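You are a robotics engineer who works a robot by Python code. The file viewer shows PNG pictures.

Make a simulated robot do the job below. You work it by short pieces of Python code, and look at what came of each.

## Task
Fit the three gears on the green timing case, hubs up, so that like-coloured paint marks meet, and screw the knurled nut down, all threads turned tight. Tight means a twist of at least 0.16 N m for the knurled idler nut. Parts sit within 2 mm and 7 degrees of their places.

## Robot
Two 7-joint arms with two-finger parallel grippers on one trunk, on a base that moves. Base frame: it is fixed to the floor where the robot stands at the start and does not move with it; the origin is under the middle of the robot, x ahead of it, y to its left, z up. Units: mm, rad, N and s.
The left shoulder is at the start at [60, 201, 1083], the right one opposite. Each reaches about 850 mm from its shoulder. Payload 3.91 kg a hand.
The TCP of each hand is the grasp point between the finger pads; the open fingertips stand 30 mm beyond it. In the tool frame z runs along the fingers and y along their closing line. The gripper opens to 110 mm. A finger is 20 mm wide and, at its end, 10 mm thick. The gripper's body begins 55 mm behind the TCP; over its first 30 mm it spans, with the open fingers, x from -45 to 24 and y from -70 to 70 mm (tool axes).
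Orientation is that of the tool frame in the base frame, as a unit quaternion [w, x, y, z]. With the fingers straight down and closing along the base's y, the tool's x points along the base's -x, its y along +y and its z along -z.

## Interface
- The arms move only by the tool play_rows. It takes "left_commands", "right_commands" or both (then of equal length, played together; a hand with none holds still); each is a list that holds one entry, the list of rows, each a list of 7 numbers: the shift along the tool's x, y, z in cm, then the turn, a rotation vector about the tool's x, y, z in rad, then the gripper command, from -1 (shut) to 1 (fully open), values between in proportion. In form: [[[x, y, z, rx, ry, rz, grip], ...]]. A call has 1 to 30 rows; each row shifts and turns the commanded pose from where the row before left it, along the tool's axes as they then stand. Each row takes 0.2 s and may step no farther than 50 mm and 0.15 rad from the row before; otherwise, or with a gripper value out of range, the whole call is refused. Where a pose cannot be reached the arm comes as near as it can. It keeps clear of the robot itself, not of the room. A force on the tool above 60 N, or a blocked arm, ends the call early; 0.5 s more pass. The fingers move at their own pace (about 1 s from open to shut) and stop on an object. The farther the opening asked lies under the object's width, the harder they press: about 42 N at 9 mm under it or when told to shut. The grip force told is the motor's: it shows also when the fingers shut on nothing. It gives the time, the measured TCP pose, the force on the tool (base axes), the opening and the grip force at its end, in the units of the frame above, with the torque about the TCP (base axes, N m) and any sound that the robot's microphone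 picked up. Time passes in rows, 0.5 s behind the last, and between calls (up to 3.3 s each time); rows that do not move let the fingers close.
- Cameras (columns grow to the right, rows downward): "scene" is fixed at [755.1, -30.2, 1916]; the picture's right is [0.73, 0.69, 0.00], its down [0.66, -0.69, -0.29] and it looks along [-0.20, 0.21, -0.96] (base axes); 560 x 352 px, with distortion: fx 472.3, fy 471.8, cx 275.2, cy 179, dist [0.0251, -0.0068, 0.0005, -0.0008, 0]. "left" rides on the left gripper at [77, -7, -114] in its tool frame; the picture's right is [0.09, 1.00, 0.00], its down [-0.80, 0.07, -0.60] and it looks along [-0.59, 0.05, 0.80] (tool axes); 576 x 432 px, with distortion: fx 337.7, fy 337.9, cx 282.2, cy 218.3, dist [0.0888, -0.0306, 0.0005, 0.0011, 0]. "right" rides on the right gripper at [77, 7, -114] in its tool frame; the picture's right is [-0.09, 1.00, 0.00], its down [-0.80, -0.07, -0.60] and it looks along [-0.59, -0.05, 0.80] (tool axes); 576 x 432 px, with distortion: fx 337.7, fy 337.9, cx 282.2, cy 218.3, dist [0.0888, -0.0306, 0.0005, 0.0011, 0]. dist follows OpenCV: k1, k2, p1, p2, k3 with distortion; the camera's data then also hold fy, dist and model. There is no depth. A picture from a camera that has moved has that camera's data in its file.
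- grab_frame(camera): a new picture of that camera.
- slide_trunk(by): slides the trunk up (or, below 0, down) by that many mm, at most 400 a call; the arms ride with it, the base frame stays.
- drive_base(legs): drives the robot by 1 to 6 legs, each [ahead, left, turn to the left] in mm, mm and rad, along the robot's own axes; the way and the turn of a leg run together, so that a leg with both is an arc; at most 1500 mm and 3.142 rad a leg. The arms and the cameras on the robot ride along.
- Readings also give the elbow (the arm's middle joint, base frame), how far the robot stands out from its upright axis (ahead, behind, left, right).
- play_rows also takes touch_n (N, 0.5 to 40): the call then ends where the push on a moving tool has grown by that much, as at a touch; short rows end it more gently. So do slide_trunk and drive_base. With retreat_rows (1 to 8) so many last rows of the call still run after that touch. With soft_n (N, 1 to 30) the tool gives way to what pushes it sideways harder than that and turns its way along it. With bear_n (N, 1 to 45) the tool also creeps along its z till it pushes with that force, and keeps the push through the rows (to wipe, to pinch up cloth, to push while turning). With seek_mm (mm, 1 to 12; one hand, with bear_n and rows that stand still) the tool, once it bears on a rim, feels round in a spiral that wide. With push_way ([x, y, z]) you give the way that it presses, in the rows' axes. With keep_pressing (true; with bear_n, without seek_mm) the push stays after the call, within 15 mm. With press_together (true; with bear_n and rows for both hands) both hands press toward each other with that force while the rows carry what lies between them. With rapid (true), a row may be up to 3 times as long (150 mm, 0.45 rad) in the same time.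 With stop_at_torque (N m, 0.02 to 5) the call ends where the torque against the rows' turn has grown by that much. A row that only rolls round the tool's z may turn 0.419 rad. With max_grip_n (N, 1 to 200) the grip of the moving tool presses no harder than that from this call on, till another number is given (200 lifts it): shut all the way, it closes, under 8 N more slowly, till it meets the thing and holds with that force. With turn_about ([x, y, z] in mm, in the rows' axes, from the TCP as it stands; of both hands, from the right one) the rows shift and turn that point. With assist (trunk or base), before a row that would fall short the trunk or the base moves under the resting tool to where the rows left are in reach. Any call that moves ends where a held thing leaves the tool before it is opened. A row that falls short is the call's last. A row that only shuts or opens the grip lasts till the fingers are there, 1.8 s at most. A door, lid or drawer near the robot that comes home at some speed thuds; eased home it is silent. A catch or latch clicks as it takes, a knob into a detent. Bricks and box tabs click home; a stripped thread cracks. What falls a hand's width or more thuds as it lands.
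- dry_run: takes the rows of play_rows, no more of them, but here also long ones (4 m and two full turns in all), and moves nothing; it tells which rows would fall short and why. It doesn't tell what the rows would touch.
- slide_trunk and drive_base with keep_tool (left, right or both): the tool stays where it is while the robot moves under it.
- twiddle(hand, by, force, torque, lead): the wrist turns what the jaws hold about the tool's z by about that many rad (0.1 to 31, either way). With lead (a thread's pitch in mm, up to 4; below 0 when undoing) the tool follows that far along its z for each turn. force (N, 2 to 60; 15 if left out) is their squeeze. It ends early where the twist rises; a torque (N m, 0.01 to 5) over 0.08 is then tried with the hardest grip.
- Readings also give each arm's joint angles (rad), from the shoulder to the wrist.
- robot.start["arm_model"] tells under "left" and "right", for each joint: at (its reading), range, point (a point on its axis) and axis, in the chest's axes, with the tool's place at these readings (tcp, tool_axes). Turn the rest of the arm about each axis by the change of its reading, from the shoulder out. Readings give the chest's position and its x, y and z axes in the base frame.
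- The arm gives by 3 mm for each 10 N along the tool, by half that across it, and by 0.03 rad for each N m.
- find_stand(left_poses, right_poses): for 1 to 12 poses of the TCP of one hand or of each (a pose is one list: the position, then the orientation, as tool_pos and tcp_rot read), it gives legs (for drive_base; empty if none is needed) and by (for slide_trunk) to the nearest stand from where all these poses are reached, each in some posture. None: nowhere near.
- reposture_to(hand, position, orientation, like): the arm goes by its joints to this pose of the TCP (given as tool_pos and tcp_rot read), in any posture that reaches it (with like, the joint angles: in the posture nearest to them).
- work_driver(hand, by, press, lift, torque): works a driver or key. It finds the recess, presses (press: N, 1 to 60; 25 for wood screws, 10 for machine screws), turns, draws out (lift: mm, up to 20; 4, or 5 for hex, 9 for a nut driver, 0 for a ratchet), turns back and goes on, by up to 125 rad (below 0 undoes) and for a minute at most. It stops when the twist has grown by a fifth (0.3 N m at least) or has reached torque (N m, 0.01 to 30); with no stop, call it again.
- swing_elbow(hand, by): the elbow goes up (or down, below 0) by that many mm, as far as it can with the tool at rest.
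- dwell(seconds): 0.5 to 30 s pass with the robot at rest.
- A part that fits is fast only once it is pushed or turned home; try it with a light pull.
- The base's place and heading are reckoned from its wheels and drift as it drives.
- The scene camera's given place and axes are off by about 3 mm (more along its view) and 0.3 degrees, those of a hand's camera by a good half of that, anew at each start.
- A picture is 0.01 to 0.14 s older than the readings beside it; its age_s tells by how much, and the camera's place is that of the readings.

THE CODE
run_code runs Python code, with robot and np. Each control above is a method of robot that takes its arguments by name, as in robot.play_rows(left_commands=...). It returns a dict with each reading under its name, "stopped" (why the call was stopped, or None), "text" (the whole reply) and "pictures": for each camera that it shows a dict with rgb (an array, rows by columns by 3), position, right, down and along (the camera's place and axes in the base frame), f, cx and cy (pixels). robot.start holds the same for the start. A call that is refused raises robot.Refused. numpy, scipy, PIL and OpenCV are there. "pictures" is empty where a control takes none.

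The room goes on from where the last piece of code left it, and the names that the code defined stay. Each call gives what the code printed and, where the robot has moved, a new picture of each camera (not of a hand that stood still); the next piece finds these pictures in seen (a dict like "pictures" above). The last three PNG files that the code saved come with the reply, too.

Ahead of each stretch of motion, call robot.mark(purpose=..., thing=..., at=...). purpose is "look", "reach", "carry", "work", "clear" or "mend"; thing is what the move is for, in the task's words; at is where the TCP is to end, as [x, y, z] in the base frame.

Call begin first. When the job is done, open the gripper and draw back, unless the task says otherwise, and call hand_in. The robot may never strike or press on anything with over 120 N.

Request:
begin()

```text
The code runs in /workdir/runs/start0.
clock: 0.0
left_tool_pos: [369.0, 252.1, 1147.5]
left_tcp_rot: [0.0, -0.001, 1.0, 0.0]
left_ft_force: [0.4, 0.6, -0.5]
left_moment: [-0.02, 0.02, 0.03]
left_finger_gap: 109.7
left_finger_force: 0.0
left_joint angles: [-0.113, 0.014, 0.033, 1.773, -0.351, 1.419, 0.211]
left_elbow: [67.5, 319.8, 1398.5]
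right_tool_pos: [367.7, -83.6, 1127.8]
right_tcp_rot: [0.0, -0.001, 1.0, 0.0]
right_ft_force: [-0.6, 0.2, 0.9]
right_moment: [-0.01, 0.0, -0.01]
right_finger_gap: 109.7
right_finger_force: 0.0
right_joint angles: [-0.482, 0.243, 0.105, 1.766, -0.323, 1.347, 0.691]
right_elbow: [127.9, -278.5, 1405.0]
trunk travel left (down, up): [-527.0, 63.0]
robot x, y, heading: [0.3, 2.3, -0.0]
stands out: [420.0, 287.0, 384.0, 350.0]
chest position: [2.1, -1.2, 1082.2]
chest axes: [[1.0, 0.0, -0.0012], [0.0, 1.0, -0.0003], [0.0012, 0.0003, 1.0]]
at 0 s; pictures: scene, right, left
```

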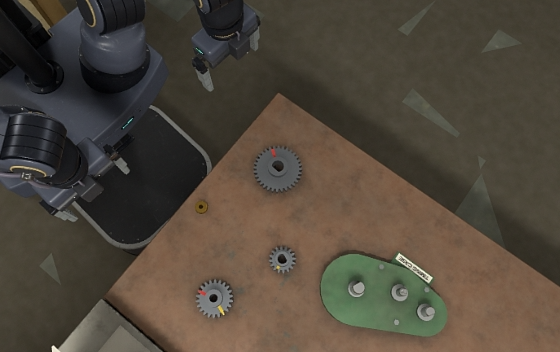

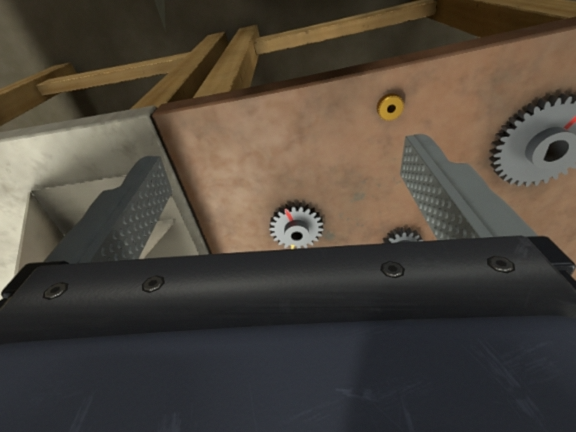

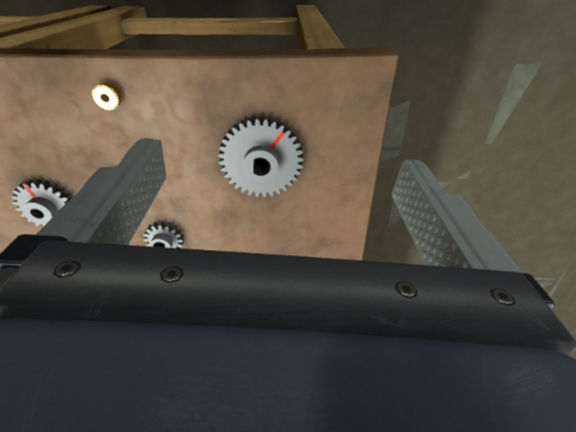

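```python
import cv2, json
from PIL import Image
S=robot.start
print(S.keys())
for k,p in S['pictures'].items():
    print(k,{a:(b if a!='rgb' else b.shape) for a,b in p.items()})
print(S['arm_model'])
def crop(p,x0,y0,x1,y1,s,name):
    im=p['rgb'][y0:y1,x0:x1]
    im=cv2.resize(im,None,fx=s,fy=s,interpolation=cv2.INTER_CUBIC)
    Image.fromarray(im).save(name)
crop(S['pictures']['scene'],180,130,320,330,6,'a.png')
crop(S['pictures']['scene'],310,240,460,345,8,'b.png')
crop(S['pictures']['left'],0,60,330,270,4,'c.png')
```

```text
dict_keys(['stopped', 'text', 'clock', 'left_tool_pos', 'left_tcp_rot', 'left_ft_force', 'left_moment', 'left_finger_gap', 'left_finger_force', 'left_joint angles', 'left_elbow', 'right_tool_pos', 'right_tcp_rot', 'right_ft_force', 'right_moment', 'right_finger_gap', 'right_finger_force', 'right_joint angles', 'right_elbow', 'trunk travel left (down, up)', 'robot x, y, heading', 'stands out', 'chest position', 'chest axes', 'pictures', 'arm_model'])
scene {'position': array([ 755.1,  -30.2, 1916. ]), 'right': array([0.726 , 0.6877, 0.    ]), 'down': array([ 0.6574, -0.6941, -0.2932]), 'along': array([-0.2016,  0.2128, -0.9561]), 'f': 472.3, 'cx': 275.2, 'cy': 179.0, 'fy': 471.8, 'dist': array([ 0.0251, -0.0068,  0.0005, -0.0008,  0.    ]), 'model': 'radial', 'age_s': 0.041, 'rgb': (352, 560, 3)}
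right {'position': array([ 290.6,  -77.1, 1242.1]), 'right': array([8.88e-02, 9.96e-01, 4.00e-04]), 'down': array([ 0.8007, -0.0717,  0.5948]), 'along': array([ 0.5925, -0.0526, -0.8039]), 'f': 337.7, 'cx': 282.2, 'cy': 218.3, 'fy': 337.9, 'dist': array([ 0.0888, -0.0306,  0.0005,  0.0011,  0.    ]), 'model': 'radial', 'age_s': 0.017, 'rgb': (432, 576, 3)}
left {'position': array([ 291. ,  245.2, 1259.1]), 'right': array([-8.810e-02,  9.961e-01,  4.000e-04]), 'down': array([0.8016, 0.0707, 0.5937]), 'along': array([ 0.5913,  0.0526, -0.8047]), 'f': 337.7, 'cx': 282.2, 'cy': 218.3, 'fy': 337.9, 'dist': array([ 0.0888, -0.0306,  0.0005,  0.0011,  0.    ]), 'model': 'radial', 'age_s': 0.026, 'rgb': (432, 576, 3)}
{'left': {'at': [-0.11414, 0.01326, 0.03264, 1.77308, -0.35081, 1.41808, 0.21153], 'range': [[-2.25147, 2.25147], [-1.46608, 2.05949], [-2.56563, 2.56563], [0.03491, 2.6529], [-2.86234, 2.86234], [-2.00713, 2.00713], [-3.00197, 3.00197]], 'point': [[58.9, 145.9, -150.8], [58.7, 201.0, 0.4], [59.9, 235.6, 95.7], [62.7, 316.3, 318.1], [159.2, 295.6, 303.0], [364.3, 251.6, 271.1], [364.4, 251.6, 201.1]], 'axis': [[-0.0011, 0.3426, 0.9395], [0.1143, 0.9334, -0.3402], [-0.012, -0.3411, -0.94], [0.1466, 0.9293, -0.3391], [-0.9666, 0.2074, 0.1507], [0.2099, 0.9777, 0.0006], [-0.0015, -0.0003, 1.0]], 'slides': [False, False, False, False, False, False, False], 'tcp': [364.6, 251.7, 66.1], 'tool_axes': [[-1.0, 0.0, -0.0015], [0.0, 1.0, 0.0003], [0.0015, 0.0003, -1.0]]}, 'right': {'at': [-0.48189, 0.24208, 0.10402, 1.7654, -0.32323, 1.3467, 0.69132], 'range': [[-2.25147, 2.25147], [-1.46608, 2.05949], [-2.56563, 2.56563], [0.03491, 2.6529], [-2.86234, 2.86234], [-2.00713, 2.00713], [-3.00197, 3.00197]], 'point': [[58.9, -146.5, -150.9], [58.7, -201.8, 0.2], [80.1, -225.0, 96.6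], [130.1, -279.1, 321.4], [205.1, -217.1, 299.4], [364.5, -85.2, 252.5], [364.6, -85.1, 182.5]], 'axis': [[0.0011, 0.3432, -0.9393], [-0.4638, 0.8323, 0.3036], [0.2112, -0.2289, 0.9503], [-0.5506, 0.7754, 0.3092], [0.7515, 0.6217, -0.2208], [-0.6375, 0.7704, -0.0006], [0.0015, 0.0005, -1.0]], 'slides': [False, False, False, False, False, False, False], 'tcp': [364.8, -85.1, 47.5], 'tool_axes': [[-1.0, 0.0, -0.0015], [0.0, 1.0, 0.0005], [0.0015, 0.0005, -1.0]]}}
at 0 s; pictures: a.png, b.png, c.png
```

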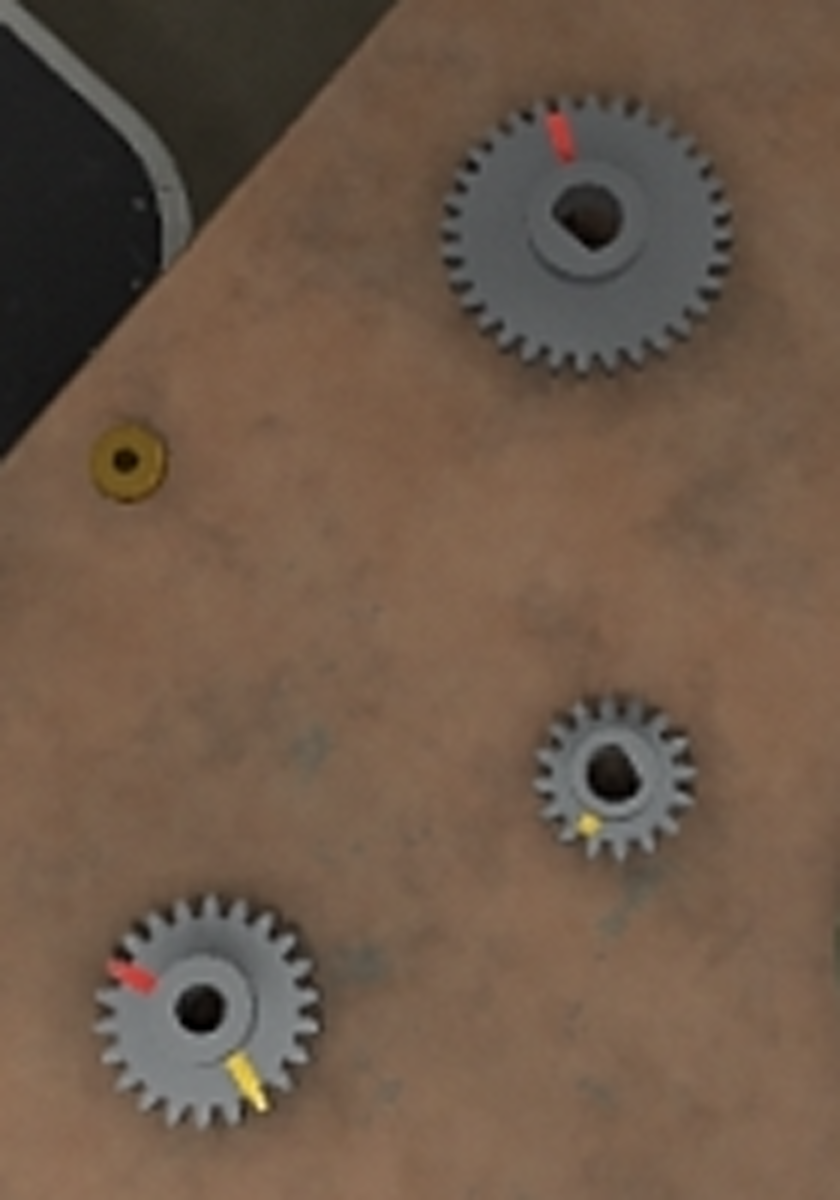

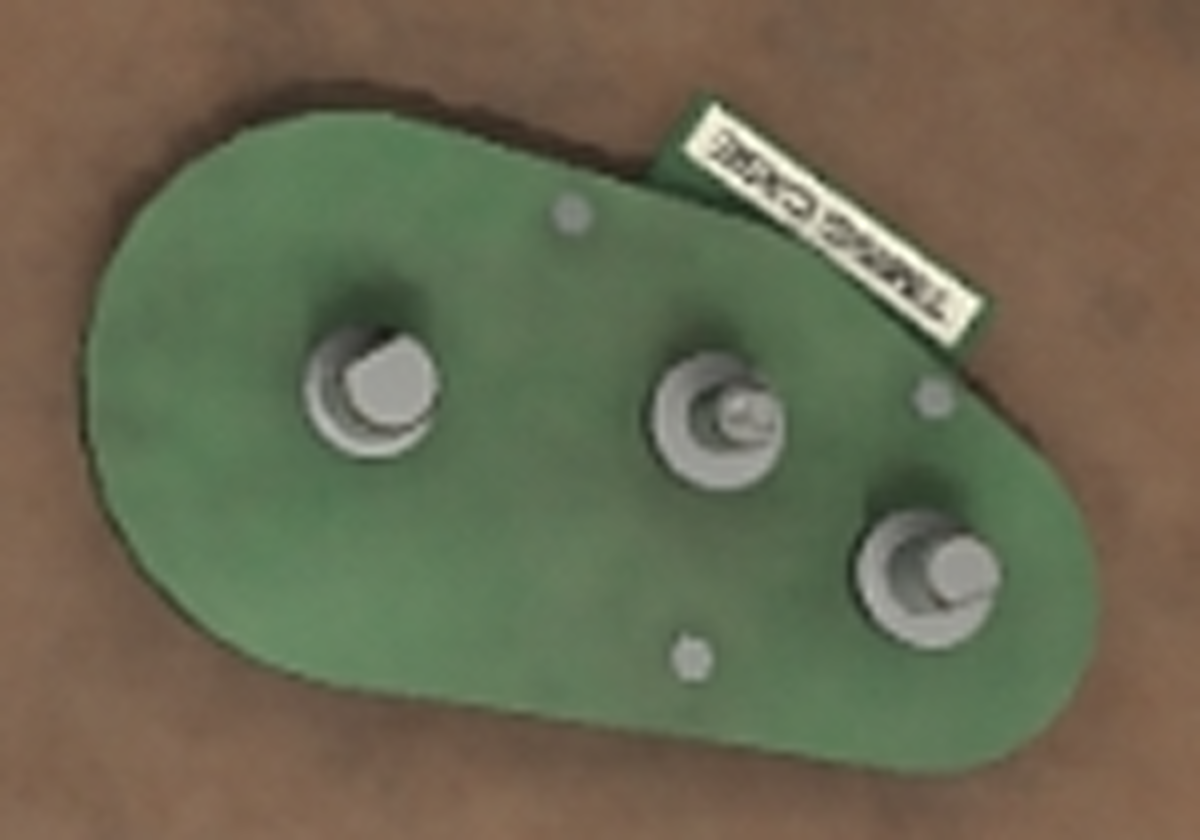

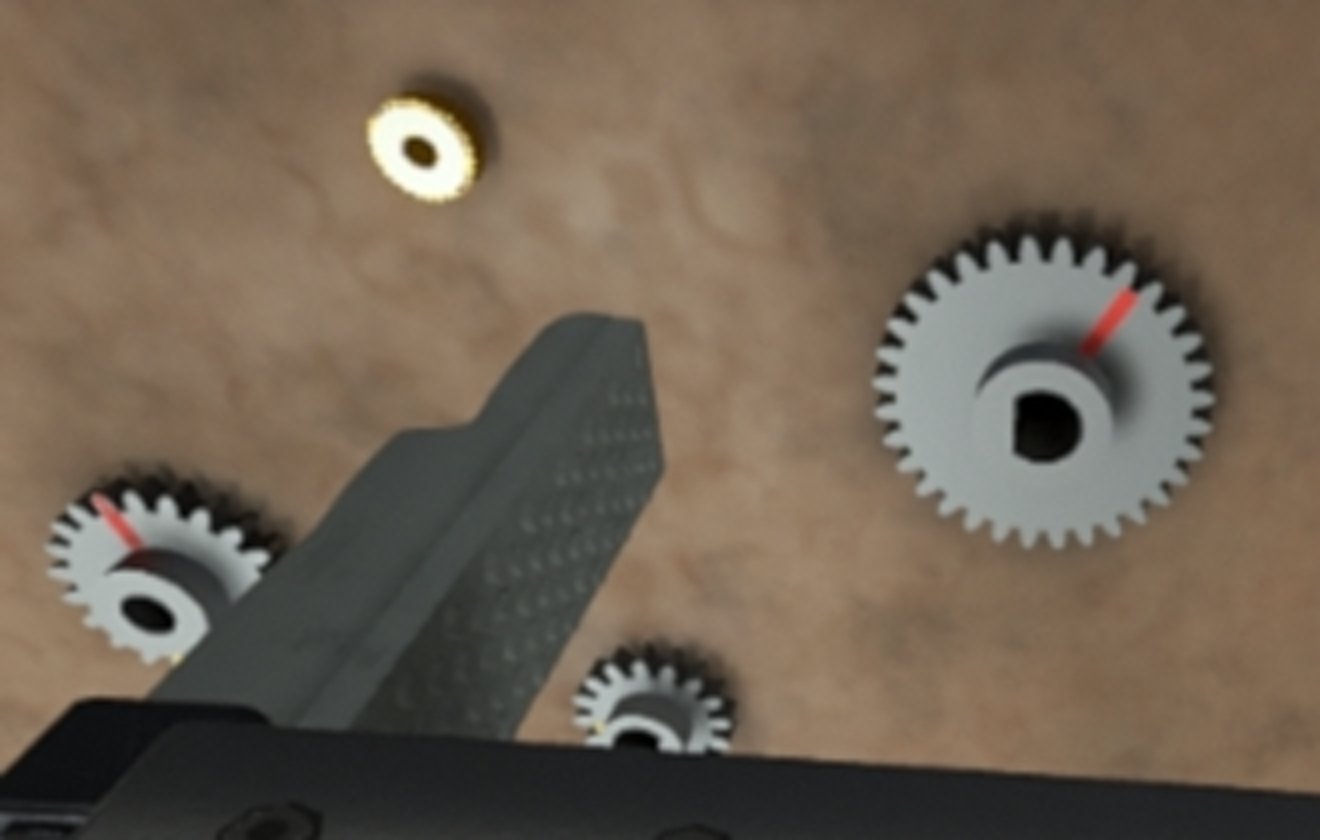

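```python
from scipy.spatial.transform import Rotation as Rot
from scipy.optimize import least_squares, minimize
np.set_printoptions(precision=3,suppress=True,linewidth=160)
def Kof(p): return np.array([[p['f'],0,p['cx']],[0,p.get('fy',p['f']),p['cy']],[0,0,1.]])
def Rof(p):
    M=np.array([p['right'],p['down'],p['along']],float)
    u,s,vt=np.linalg.svd(M); return u@vt
def ray(p,uv):
    n=cv2.undistortPoints(np.array(uv,float).reshape(-1,1,2),Kof(p),np.array(p['dist'],float)).reshape(-1,2)
    d=np.c_[n,np.ones(len(n))]@Rof(p)
    return d/np.linalg.norm(d,axis=1,keepdims=True)
def proj(p,X):
    X=np.array(X,float).reshape(-1,3)
    c=(X-np.array(p['position']))@Rof(p).T
    x=c[:,0]/c[:,2]; y=c[:,1]/c[:,2]
    k1,k2,p1,p2,k3=p['dist']; r2=x*x+y*y
    g=1+k1*r2+k2*r2**2+k3*r2**3
    xd=x*g+2*p1*x*y+p2*(r2+2*x*x); yd=y*g+p1*(r2+2*y*y)+2*p2*x*y
    return np.c_[p['f']*xd+p['cx'],p['fy']*yd+p['cy']]
def onz(p,uv,z):
    d=ray(p,uv); o=np.array(p['position'])
    return o+d*((z-o[2])/d[:,2])[:,None]
def tri(obs):
    A=np.zeros((3,3));b=np.zeros(3)
    for p,uv in obs:
        d=ray(p,uv)[0];M=np.eye(3)-np.outer(d,d);A+=M;b+=M@p['position']
    X=np.linalg.solve(A,b)
    return X,[ (proj(p,X)[0]-np.array(uv)).round(1) for p,uv in obs]
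def ortho(p,c,z,half,res=0.1):
    # top view: image right = base -y, image up = base +x
    n=int(2*half/res)
    g=(np.arange(n)+.5)*res-half
    U,V=np.meshgrid(g,g)
    X=np.c_[(c[0]-V).ravel(),(c[1]-U).ravel(),np.full(n*n,z)]
    uv=proj(p,X).astype(np.float32)
    return cv2.remap(p['rgb'],uv[:,0].reshape(n,n),uv[:,1].reshape(n,n),cv2.INTER_CUBIC)
P0=S['pictures']; sc,L0,R0=P0['scene'],P0['left'],P0['right']
def cp(x0,y0,s,u,v): return (x0+(u+.5)/s-.5,y0+(v+.5)/s-.5)
print('big',tri([(sc,cp(180,130,6,587,217)),(L0,cp(0,60,4,1043,427))]))
print('nut',tri([(sc,cp(180,130,6,126,460)),(L0,cp(0,60,4,421,151)),(R0,(391,108))]))
print('idler',tri([(sc,cp(180,130,6,200,1008)),(L0,cp(0,60,4,147,615)),(R0,(297,236))]))
crop(R0,240,70,576,270,4,'a.png')
```

```text
big (array([510.189, 235.328, 845.39 ]), [array([-0.2,  0.1]), array([0.4, 0.2])])
nut (array([442.964,  41.324, 828.119]), [array([-0.4, -0.2]), array([ 0.9, -0.1]), array([-0.5,  0.9])])
idler (array([617.271, -83.942, 846.344]), [array([-0.2, -0.1]), array([0.5, 0.3]), array([-0.2, -0.1])])
at 0 s; pictures: a.png
```

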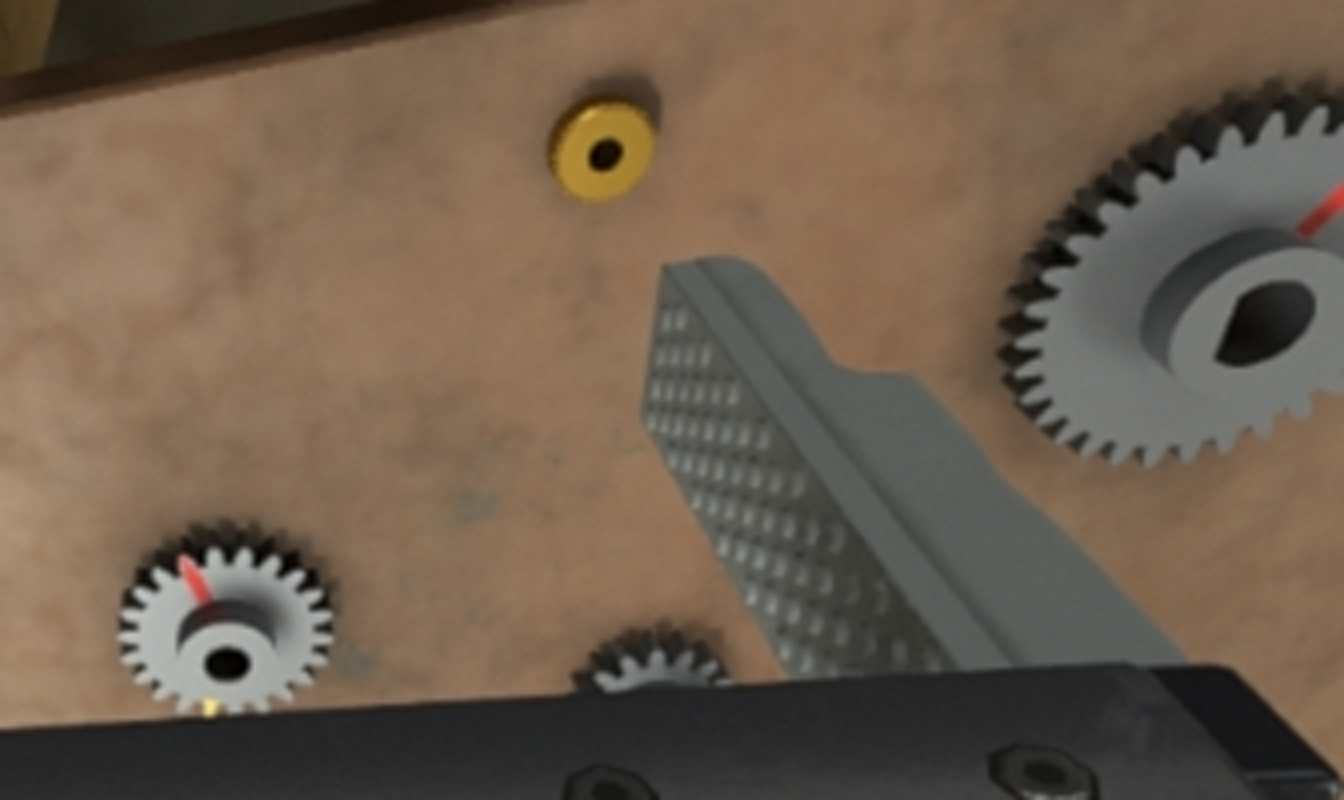

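```python
def avg(cam,n=6):
    fr=[robot.grab_frame(camera=cam)['pictures'][cam] for _ in range(n)]
    p=dict(fr[-1]); p['rgb']=np.mean([f['rgb'].astype(np.float32) for f in fr],0).round().astype(np.uint8); return p
scA=avg('scene',8)
for nm,(u,v),z in [('small',cp(180,130,6,612,772),845),('camshaft',cp(310,240,8,393,382),860),('cambase',cp(310,240,8,371,391),835),('idl',cp(310,240,8,748,412),870),('idlb',cp(310,240,8,717,421),835),('crank',cp(310,240,8,963,568),860),('crankb',cp(310,240,8,926,579),835)]:
    print(nm,onz(scA,(u,v),z))
print(onz(scA,[(279,93),(105,298),(559,282)],816))
Image.fromarray(ortho(scA,(850,240),835,170,0.3)).save('a.png')
ims=[ortho(L0,(510,235),829,70,0.2),ortho(scA,(510,235),829,70,0.2)]
Image.fromarray(np.hstack(ims)).save('b.png')
ims=[ortho(scA,(617,-84),829,60,0.2),ortho(scA,(665,95),829,60,0.2)]
Image.fromarray(np.hstack(ims)).save('c.png')
```

```text
small [[668.307  82.359 845.   ]]
camshaft [[834.688 150.604 860.   ]]
cambase [[833.717 148.794 835.   ]]
idl [[908.198 208.675 870.   ]]
idlb [[908.623 208.833 835.   ]]
crank [[976.884 218.784 860.   ]]
crankb [[976.598 215.386 835.   ]]
[[ 370.575  390.029  816.   ]
 [ 437.935 -252.026  816.   ]
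 [1158.116  479.862  816.   ]]
at 0 s; pictures: a.png, b.png, c.png
```

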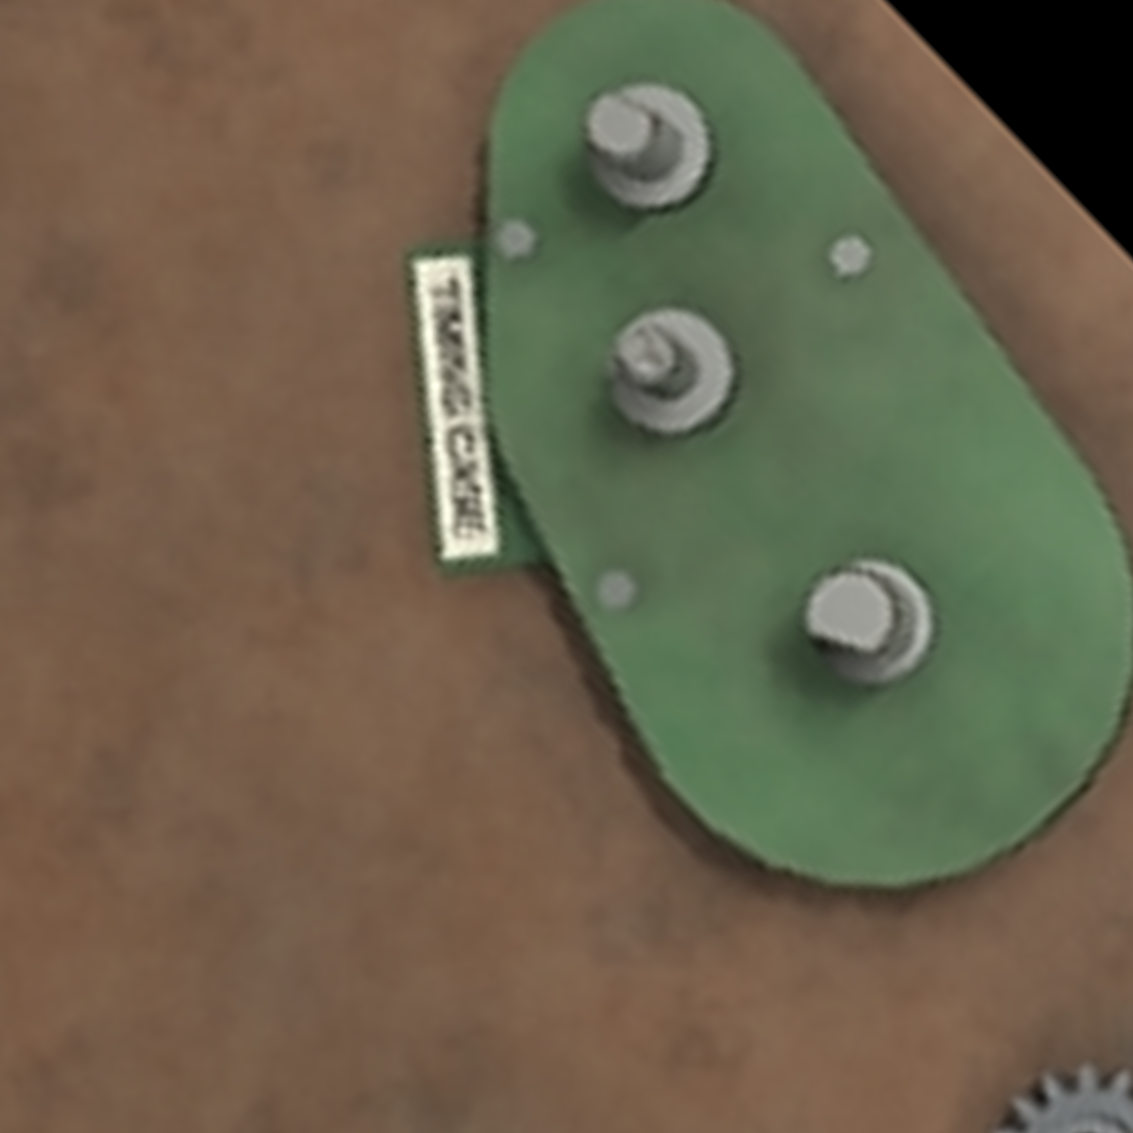

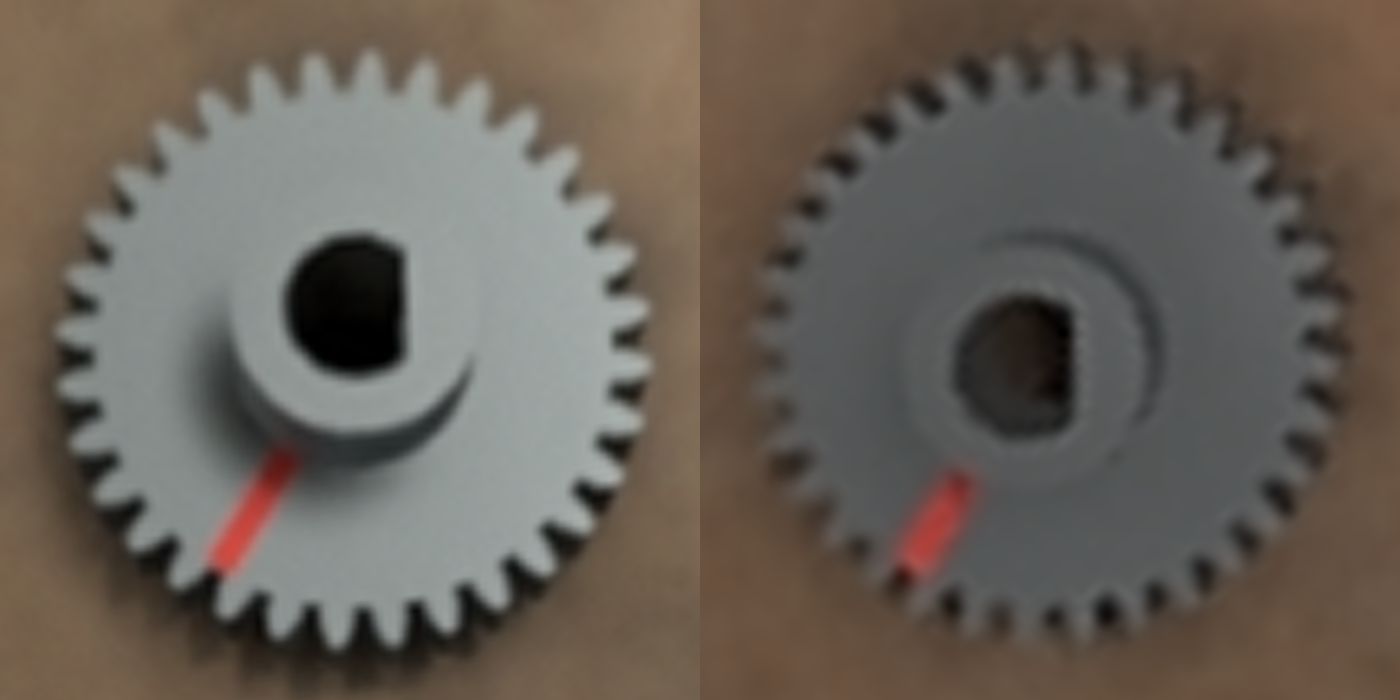

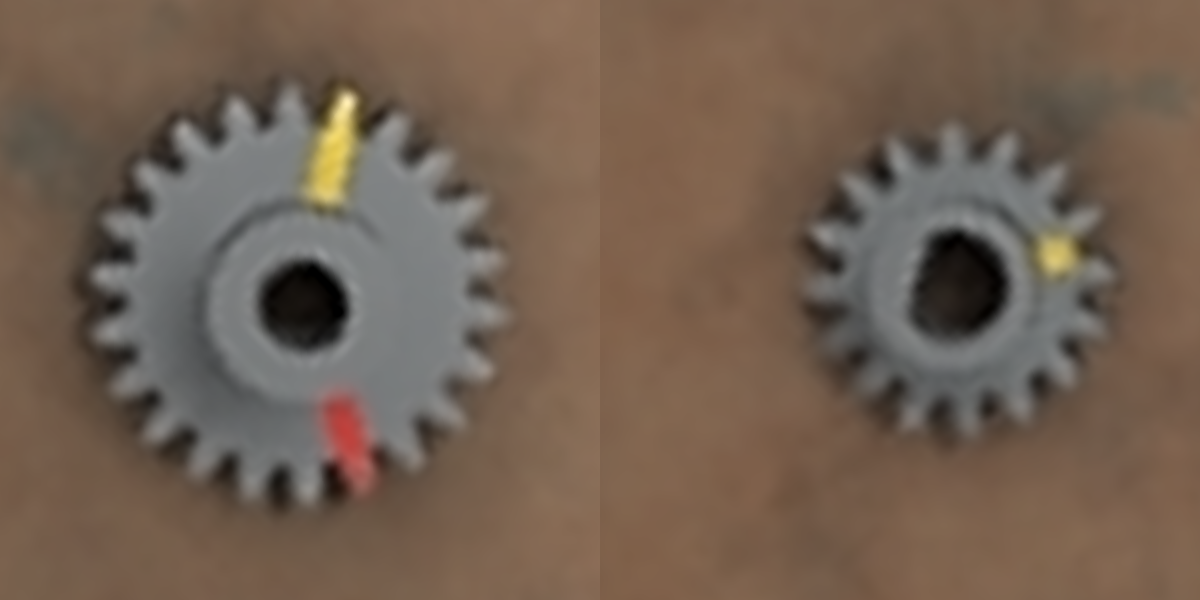

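```python
Image.fromarray(cv2.resize(np.clip(255*(scA['rgb']/255.)**0.6,0,255).astype(np.uint8),None,fx=2.6,fy=2.6,interpolation=cv2.INTER_CUBIC)).save('a.png')
for z in (0,300,800): print(z,onz(scA,[(0,0),(280,0),(559,0),(559,180),(559,282),(279,93)],z).round())
for z in (150,200,250,300,350): print('base',z,onz(scA,[(152,106),(205,155),(212,172),(160,236),(130,250),(100,238),(72,215)],z).round()[:,:2].tolist())
g=lambda im:np.clip(255*(im/255.)**0.6,0,255).astype(np.uint8)
Image.fromarray(cv2.resize(np.vstack([g(L0['rgb'][:270]),g(R0['rgb'][:270])]),None,fx=2.4,fy=2.4,interpolation=cv2.INTER_CUBIC)).save('b.png')
q=[0,0,1,0]
print(robot.find_stand(left_poses=[[834,149,880]+q,[977,215,880]+q])['text'])
print(robot.find_stand(left_poses=[[510,235,862]+q],right_poses=[[617,-84,862]+q,[668,82,862]+q])['text'])
```

```text
0 [[-1208.   145.     0.]
 [ -249.  1064.     0.]
 [  718.  1971.    -0.]
 [ 1222.  1216.     0.]
 [ 1457.   858.     0.]
 [   85.   702.     0.]]
300 [[-901.  118.  300.]
 [ -92.  892.  300.]
 [ 724. 1658.  300.]
 [1149. 1020.  300.]
 [1347.  719.  300.]
 [ 190.  587.  300.]]
800 [[-388.   72.  800.]
 [ 170.  607.  800.]
 [ 733. 1136.  800.]
 [1027.  695.  800.]
 [1164.  487.  800.]
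 [ 365.  396.  800.]]
base 150 [[-199.0, 243.0], [112.0, 244.0], [183.0, 213.0], [222.0, -98.0], [180.0, -210.0], [65.0, -257.0], [-80.0, -272.0]]
base 200 [[-172.0, 236.0], [130.0, 236.0], [199.0, 206.0], [238.0, -96.0], [197.0, -205.0], [85.0, -251.0], [-56.0, -265.0]]
base 250 [[-145.0, 228.0], [148.0, 228.0], [215.0, 199.0], [253.0, -94.0], [213.0, -200.0], [104.0, -244.0], [-32.0, -258.0]]
base 300 [[-118.0, 220.0], [166.0, 220.0], [231.0, 193.0], [268.0, -92.0], [229.0, -195.0], [124.0, -238.0], [-9.0, -252.0]]
base 350 [[-91.0, 212.0], [185.0, 213.0], [248.0, 186.0], [283.0, -90.0], [245.0, -190.0], [143.0, -231.0], [15.0, -245.0]]
legs: [[450.0, 675.0, 0.0], [0.0, 0.0, -1.571]]
by: 0.0
legs: [[75.0, 75.0, 0.0], [0.0, 0.0, 0.262]]
by: 0.0
at 0 s; pictures: scene, a.png, b.png
```

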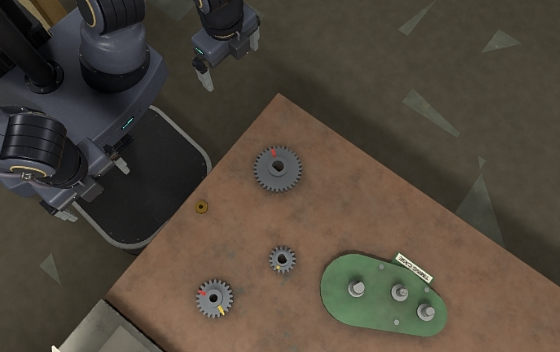

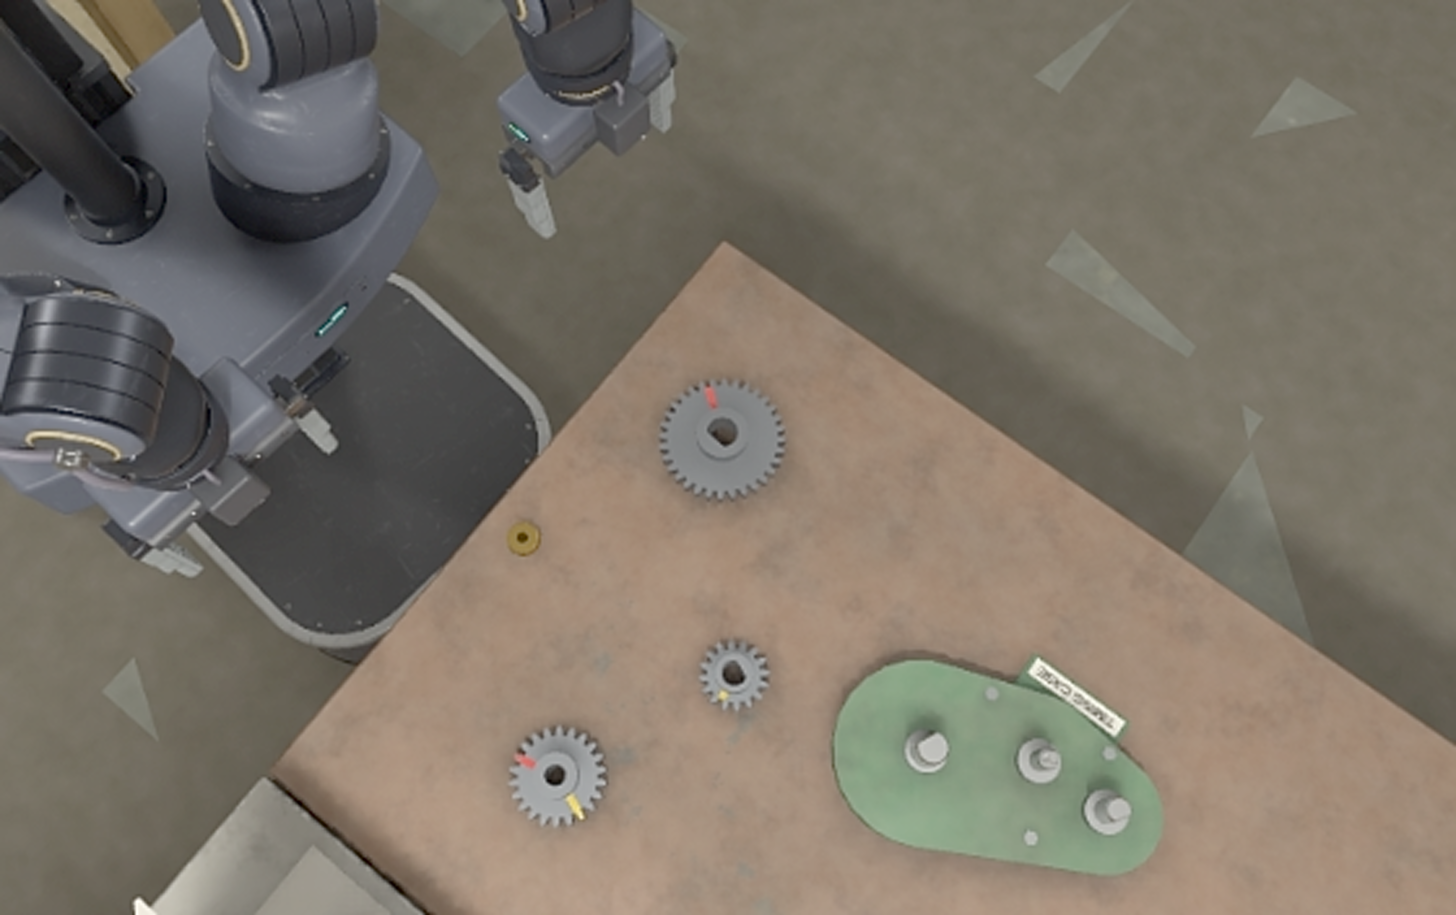

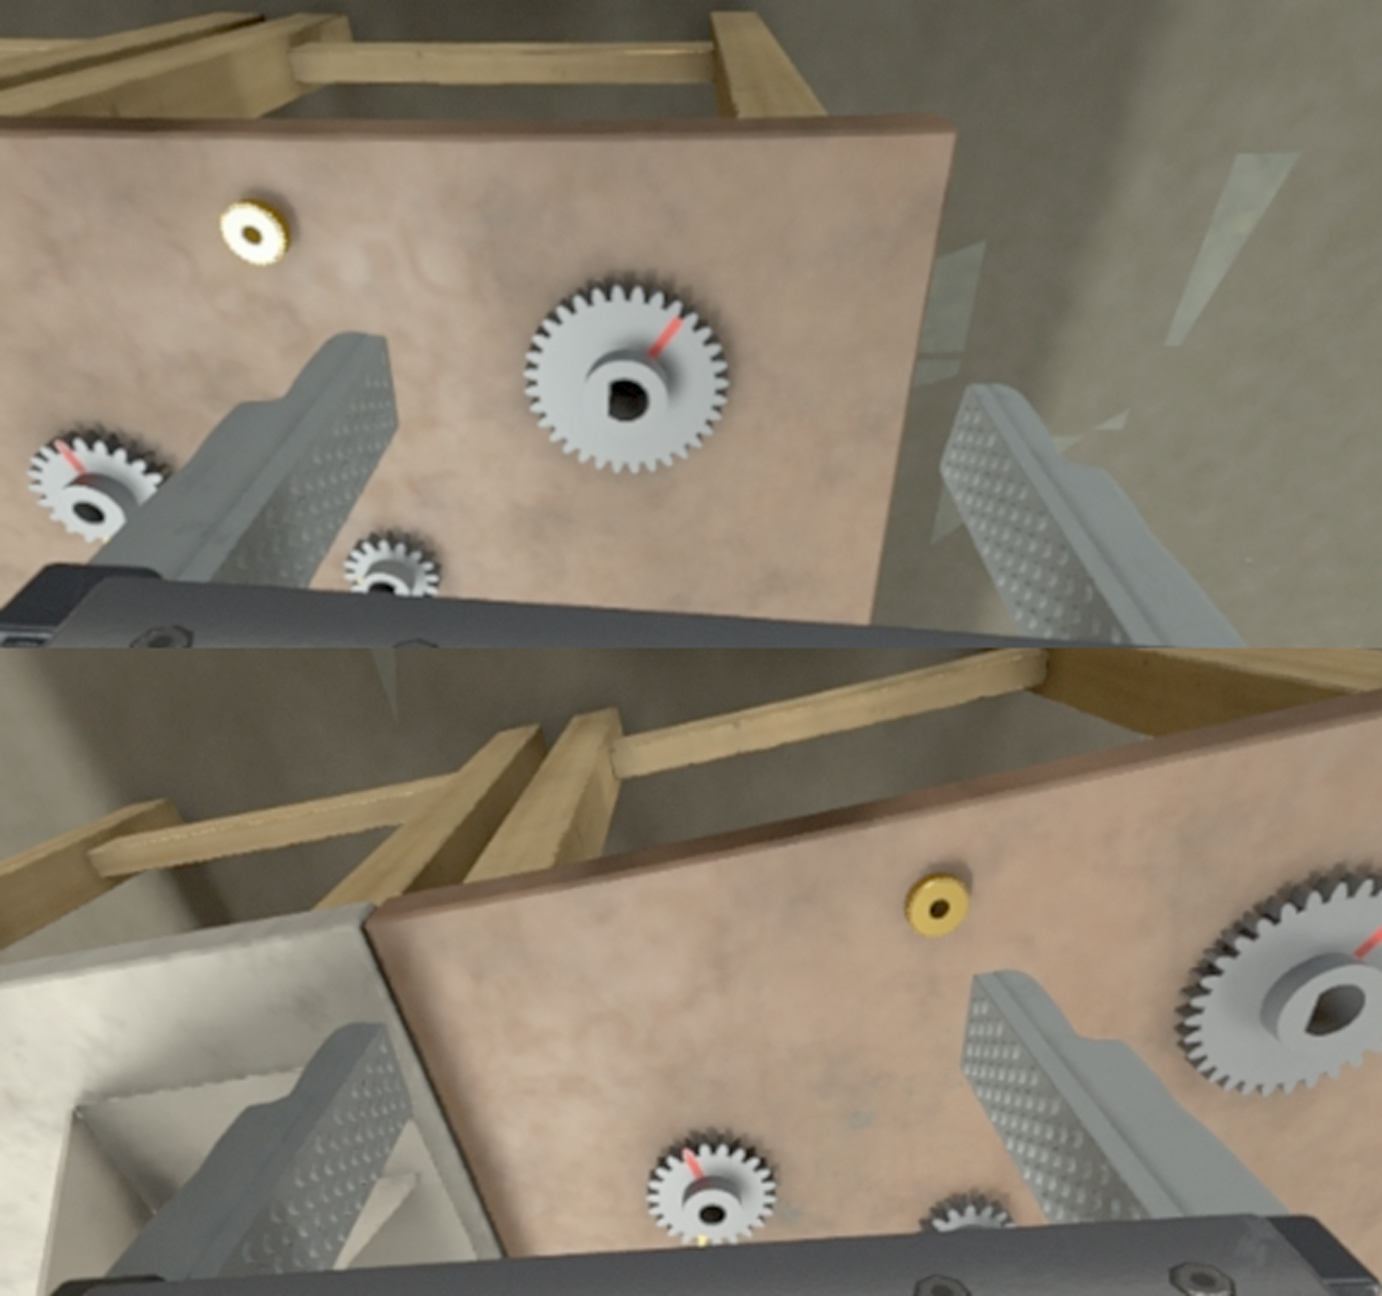

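```python
print('leg',onz(L0,[(712/2.4,14/2.4),(757/2.4,13/2.4)],0).round())
print('leg2',tri([(L0,(346/2.4,17/2.4)),(R0,(616/2.4,709/2.4-270))]))
print('corner',tri([(L0,(955/2.4,134/2.4)),(scA,(724.5/2.6-.5,241.5/2.6-.5))]))
print('corner2',tri([(R0,(366/2.4,925/2.4-270)),(scA,(273/2.6-.5,776/2.6-.5))]))
for z in (850,900,930): print('chest',z,onz(scA,np.array([(425,152),(330,270),(240,360),(440,185),(405,255),(270,375)])/2.6,z).round()[:,:2].tolist())
AM=S['arm_model']
def fk(h,q):
    m=AM[h]; R=np.eye(3); t=np.zeros(3); pts=[]
    for i in range(7):
        a=np.array(m['axis'][i]);a/=np.linalg.norm(a);p=np.array(m['point'][i])
        pts.append(R@p+t)
        Ri=Rot.from_rotvec(a*(q[i]-m['at'][i])).as_matrix()
        t=R@(p-Ri@p)+t; R=R@Ri
    return R@np.array(m['tcp'])+t, R@np.array(m['tool_axes']).T, pts
def Rdown(yaw): return Rot.from_euler('z',yaw).as_matrix()@np.diag([-1.,1,-1])
def ik(h,p,R,q0=None):
    m=AM[h]; q0=np.array(m['at'] if q0 is None else q0); rg=np.array(m['range'])
    def f(q):
        a,B,_=fk(h,q); return np.r_[a-p,200*Rot.from_matrix(B@R.T).as_rotvec(),0.5*(q-q0)]
    r=least_squares(f,np.clip(q0,rg[:,0]+.02,rg[:,1]-.02),bounds=(rg[:,0]+.01,rg[:,1]-.01))
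    return r.x,np.linalg.norm(r.fun[:6])
for x in (550,600,650,680,700): print(x,ik('left',np.array([x,200,862-1082.]),Rdown(0)))
print(ik('right',np.array([615,-83,862-1082.]),Rdown(0)))
print(ik('right',np.array([666,83,862-1082.]),Rdown(0)))
print(ik('left',np.array([666,83,862-1082.]),Rdown(0)))
```

```text
leg [[396. 300.   0.]
 [390. 357.   0.]]
leg2 (array([ 445.142, -172.249,   -7.286]), [array([-0. , -0.4]), array([0. , 0.4])])
corner (array([367.447, 389.807, 815.031]), [array([0.3, 0.1]), array([-0.1,  0.1])])
corner2 (array([ 433.158, -256.647,  804.859]), [array([1.4, 0.2]), array([-0.8,  0.3])])
chest 850 [[102.0, 245.0], [130.0, 96.0], [139.0, -22.0], [139.0, 230.0], [170.0, 156.0], [171.0, -13.0]]
chest 900 [[132.0, 232.0], [160.0, 90.0], [168.0, -22.0], [168.0, 218.0], [197.0, 147.0], [198.0, -13.0]]
chest 930 [[151.0, 224.0], [177.0, 87.0], [186.0, -23.0], [185.0, 211.0], [214.0, 142.0], [215.0, -14.0]]
550 (array([-0.011,  0.923, -0.033,  1.428, -0.442,  0.839,  0.297]), np.float64(0.0009950545718310471))
600 (array([ 0.002,  1.039, -0.012,  1.173, -0.415,  0.969,  0.236]), np.float64(0.0015076889092049536))
650 (array([ 0.009,  1.187,  0.003,  0.856, -0.392,  1.128,  0.167]), np.float64(0.0033625622136178625))
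680 (array([ 0.01 ,  1.311,  0.011,  0.595, -0.379,  1.257,  0.115]), np.float64(0.006408813036522623))
700 (array([ 0.009,  1.439,  0.015,  0.325, -0.371,  1.389,  0.063]), np.float64(0.014590780706619785))
(array([-0.175,  1.187,  0.028,  1.009, -0.428,  1.057,  0.421]), np.float64(0.002404846766520383))
(array([-0.407,  1.719,  0.011,  0.045, -0.332,  1.472,  0.446]), np.float64(14.807906478226737))
(array([-0.169,  1.363,  0.01 ,  0.622, -0.375,  1.243,  0.309]), np.float64(0.0059596533271854225))
at 0 s; pictures: none, as the robot has not moved
```

```python
def Rq(q): return Rot.from_quat([q[1],q[2],q[3],q[0]]).as_matrix()
for h in ('left','right'):
  for i in range(2):
    r=robot.grab_frame(camera=h); p=r['pictures'][h]
    print(r.keys() if i==0 else '',p['position'],p['along'])
print(r['text'])
from scipy.ndimage import map_coordinates
def samp(p,X,ch=None):
    uv=proj(p,X); im=p['rgb'].astype(float)
    return np.stack([map_coordinates(im[...,c],[uv[:,1],uv[:,0]],order=1,mode='nearest') for c in range(3)],1)
def ring(c,r,z,th): return np.c_[c[0]+r*np.cos(th),c[1]+r*np.sin(th),np.full(len(th),z)]
th=np.linspace(0,2*np.pi,720,endpoint=False)
for nm,p,c,r in [('big',L0,(510,234.5),56),('idler',scA,(618,-83.6),38),('small',scA,(668.8,83),28)]:
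    v=samp(p,ring(c,r,829,th))[:,2]; F=np.fft.rfft(v); k=10+np.argmax(abs(F[10:60])); print(nm,k,np.degrees(-np.angle(F[k])/k))
```

```text
dict_keys(['stopped', 'text', 'taken', 'pictures']) [ 291.   245.2 1259.1] [ 0.591  0.053 -0.805]
 [ 291.   245.2 1259.1] [ 0.591  0.053 -0.805]
dict_keys(['stopped', 'text', 'taken', 'pictures']) [ 290.6  -77.1 1242.1] [ 0.593 -0.053 -0.804]
 [ 290.6  -77.1 1242.1] [ 0.593 -0.053 -0.804]
taken
big 32 -3.453556838885807
idler 22 2.5159444072359296
small 16 3.1409340584276237
at 0 s; pictures: none, as the robot has not moved
```

```python
last=dict(S); GR={'left':1.,'right':1.}; LOG=[]
def gap2g(w): return float(np.clip(w/55.-1,-1,1))
def pose(h): return np.array(last[h+'_tool_pos'],float),Rq(last[h+'_tcp_rot'])
def yawof(R): return np.degrees(np.arctan2(-R[1,0],-R[0,0]))
def upd(r,show=True):
    last.update({k:v for k,v in r.items()}); LOG.append(r)
    if show:
        print('stopped:',r.get('stopped'),'clock',r.get('clock'))
        for h in ('left','right'):
            if h+'_tool_pos' in r:
                p,R=pose(h); print(h,p,'yaw %.2f'%yawof(R),'z',R[:,2].round(4),'F',r[h+'_ft_force'],'M',r[h+'_moment'],'gap',r[h+'_finger_gap'],r[h+'_finger_force'])
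    return r
def path(p0,R0,pts,R1,n,ease=True):
    # Bezier through control points, eased
    P=np.array([p0]+[np.array(x,float) for x in pts]); t=np.linspace(0,1,400)
    from math import comb
    m=len(P)-1; C=sum(comb(m,i)*((1-t)**(m-i)*t**i)[:,None]*P[i] for i in range(m+1))
    s=np.r_[0,np.cumsum(np.linalg.norm(np.diff(C,axis=0),axis=1))]+t*1e-9
    u=np.arange(1,n+1)/n
    if ease: u=0.35*u+0.65*(3*u**2-2*u**3)
    rv=Rot.from_matrix(R1@R0.T).as_rotvec()
    return [(np.array([np.interp(a*s[-1],s,C[:,k]) for k in range(3)]),Rot.from_rotvec(rv*a).as_matrix()@R0) for a in u]
def rows_of(p0,R0,poses,g0,g1):
    out=[];p,R=p0,R0;n=len(poses)
    for i,(q,Q) in enumerate(poses):
        g=g0+(g1-g0)*min(1,(i+1)/max(1,n*0.6))
        out.append([*map(float,R.T@(q-p)/10),*map(float,Rot.from_matrix(R.T@Q).as_rotvec()),float(g)]);p,R=q,Q
    return out
def plan(h,pts,yaw,n,gap=None,ease=True,R1=None):
    p,R=pose(h)
    if R1 is None: R1=R if yaw is None else Rdown(np.radians(yaw))
    return rows_of(p,R,path(p,R,pts,R1,n,ease),GR[h],GR[h] if gap is None else gap2g(gap))
def play(show=True,**kw):
    a={}
    for h in ('left','right'):
        if h in kw:
            rows=kw.pop(h); a[h+'_commands']=[rows]
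    r=robot.play_rows(**a,**kw)
    for h in ('left','right'):
        if h+'_commands' in a: GR[h]=a[h+'_commands'][0][-1][6]
    return upd(r,show)
rl=plan('left',[(510,235,1080),(510,235,922)],10,12,74)
rr=plan('right',[(617,-84,1080),(617,-84,922)],-20,12,66)
print(robot.dry_run(left_commands=[rl],right_commands=[rr])['text'])
robot.mark(purpose='reach',thing='the big gear (left hand) and the idler gear (right hand)',at=[510,235,862])
r1=play(left=rl,right=rr); print(r1['text'])
```

```text
every row is in reach
stopped: None clock 3.5
left [505.6 234.1 922.5] yaw 9.76 z [-0.004 -0.    -1.   ] F [-0.8, 0.2, -0.5] M [-0.03, 0.04, -0.02] gap 74.9 0.1
right [616.  -85.5 924.7] yaw -20.04 z [ 0.002  0.002 -1.   ] F [-0.4, -0.1, -0.1] M [0.0, 0.03, 0.03] gap 67.0 0.1
clock: 3.5
left_tool_pos: [505.6, 234.1, 922.5]
left_tcp_rot: [-0.002, -0.085, 0.996, 0.0]
left_ft_force: [-0.8, 0.2, -0.5]
left_moment: [-0.03, 0.04, -0.02]
left_finger_gap: 74.9
left_finger_force: 0.1
left_joint angles: [-0.019, 0.677, -0.073, 1.625, -0.403, 0.867, 0.401]
left_elbow: [271.0, 284.9, 1332.2]
right_tool_pos: [616.0, -85.5, 924.7]
right_tcp_rot: [0.001, 0.174, 0.985, 0.001]
right_ft_force: [-0.4, -0.1, -0.1]
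right_moment: [0.0, 0.03, 0.03]
right_finger_gap: 67.0
right_finger_force: 0.1
right_joint angles: [-0.246, 1.068, -0.056, 1.03, -0.321, 1.136, 0.716]
right_elbow: [346.0, -189.5, 1263.4]
left joints allow a turn about the tool's z of: [3.84, -3.665]
right joints allow a turn about the tool's z of: [2.793, -4.014]
trunk travel left (down, up): [-527.0, 63.0]
robot x, y, heading: [0.3, 2.3, -0.0]
stands out: [664.0, 287.0, 352.0, 288.0]
chest position: [2.0, 0.8, 1082.0]
chest axes: [[1.0, 0.0, -0.0026], [0.0, 1.0, -0.0004], [0.0026, 0.0004, 1.0]]
at 4 s; pictures: scene, right, left
```

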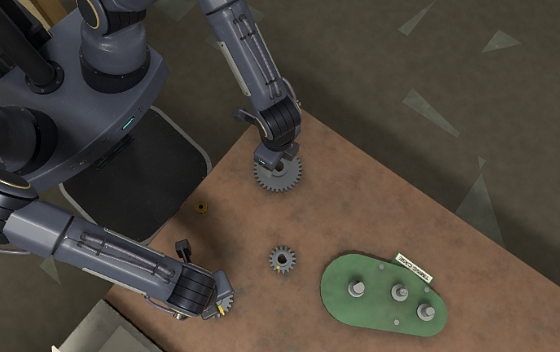

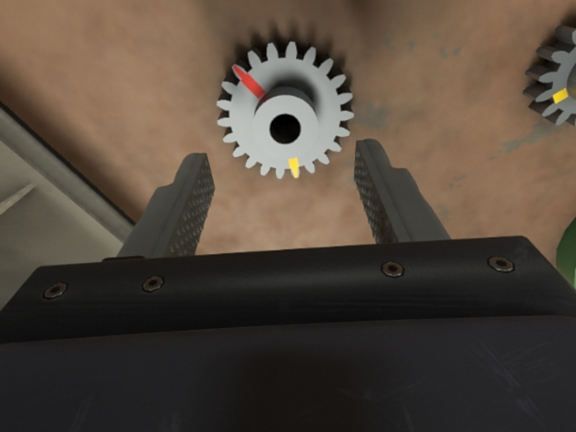

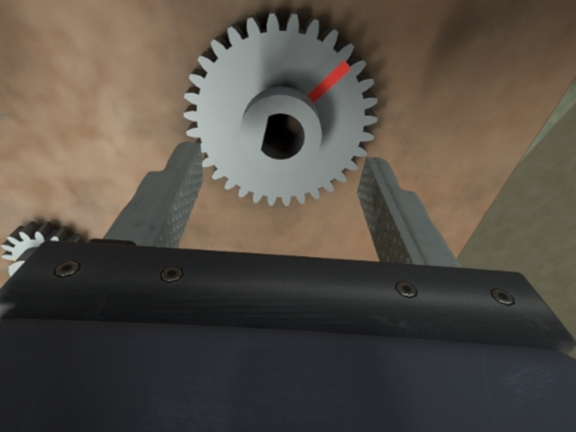

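```python
L1,R1,SC1=seen['left'],seen['right'],seen['scene']
def camrel(r,h,p):
    t=np.array(r[h+'_tool_pos']);R=Rq(r[h+'_tcp_rot'])
    return R.T@(p['position']-t),(Rof(p)@R)
def fkw(r,h):
    a,B,_=fk(h,r[h+'_joint angles']);C=np.array(r['chest axes']).T
    return C@a+np.array(r['chest position']),C@B
for h,ps in (('left',(L0,L1)),('right',(R0,R1))):
    for r,p in zip((S,r1),ps):
        a,b=camrel(r,h,p); print(h,a,b.ravel().round(4),'fk',fkw(r,h)[0],r[h+'_tool_pos'])
print(r1['pictures'].keys())
Image.fromarray(np.hstack([ortho(L1,(510,235),829,70,0.2),ortho(R1,(617,-84),829,49,0.14)])).save('a.png')
crop(L1,130,0,450,260,4,'b.png');crop(R1,130,0,450,260,4,'c.png')
```

```text
left [  78.014   -6.744 -111.6  ] [ 0.086  0.996 -0.    -0.802  0.069 -0.594 -0.591  0.051  0.805] fk [ 366.662  250.744 1147.521] [369.0, 252.1, 1147.5]
left [  76.562   -7.068 -114.598] [ 0.088  0.996 -0.    -0.801  0.071 -0.594 -0.592  0.053  0.804] fk [504.515 234.339 923.969] [505.6, 234.1, 922.5]
right [  77.087    6.654 -114.3  ] [-0.091  0.996 -0.    -0.8   -0.073 -0.595 -0.592 -0.054  0.804] fk [ 366.587  -85.925 1128.935] [367.7, -83.6, 1127.8]
right [  76.61     4.19  -113.315] [-0.087  0.996  0.    -0.802 -0.07  -0.593 -0.591 -0.052  0.805] fk [613.748 -86.678 924.52 ] [616.0, -85.5, 924.7]
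dict_keys([])
Traceback (most recent call last):
  File "code8", line 13, in <module>
    Image.fromarray(np.hstack([ortho(L1,(510,235),829,70,0.2),ortho(R1,(617,-84),829,49,0.14)])).save('a.png')
                    ~~~~~~~~~^^^^^^^^^^^^^^^^^^^^^^^^^^^^^^^^^^^^^^^^^^^^^^^^^^^^^^^^^^^^^^^^^^
ValueError: all the input array dimensions except for the concatenation axis must match exactly, but along dimension 0, the array at index 0 has size 700 and the array at index 1 has size 699
at 4 s; pictures: none, as the robot has not moved
```

```python
crop(L1,130,0,450,260,4,'b.png');crop(R1,130,0,450,260,4,'c.png')
Image.fromarray(np.hstack([ortho(L1,(510,235),829,70,0.2),ortho(R1,(617,-84),829,70,0.2)])).save('a.png')
```

```text
at 4 s; pictures: b.png, c.png, a.png
```

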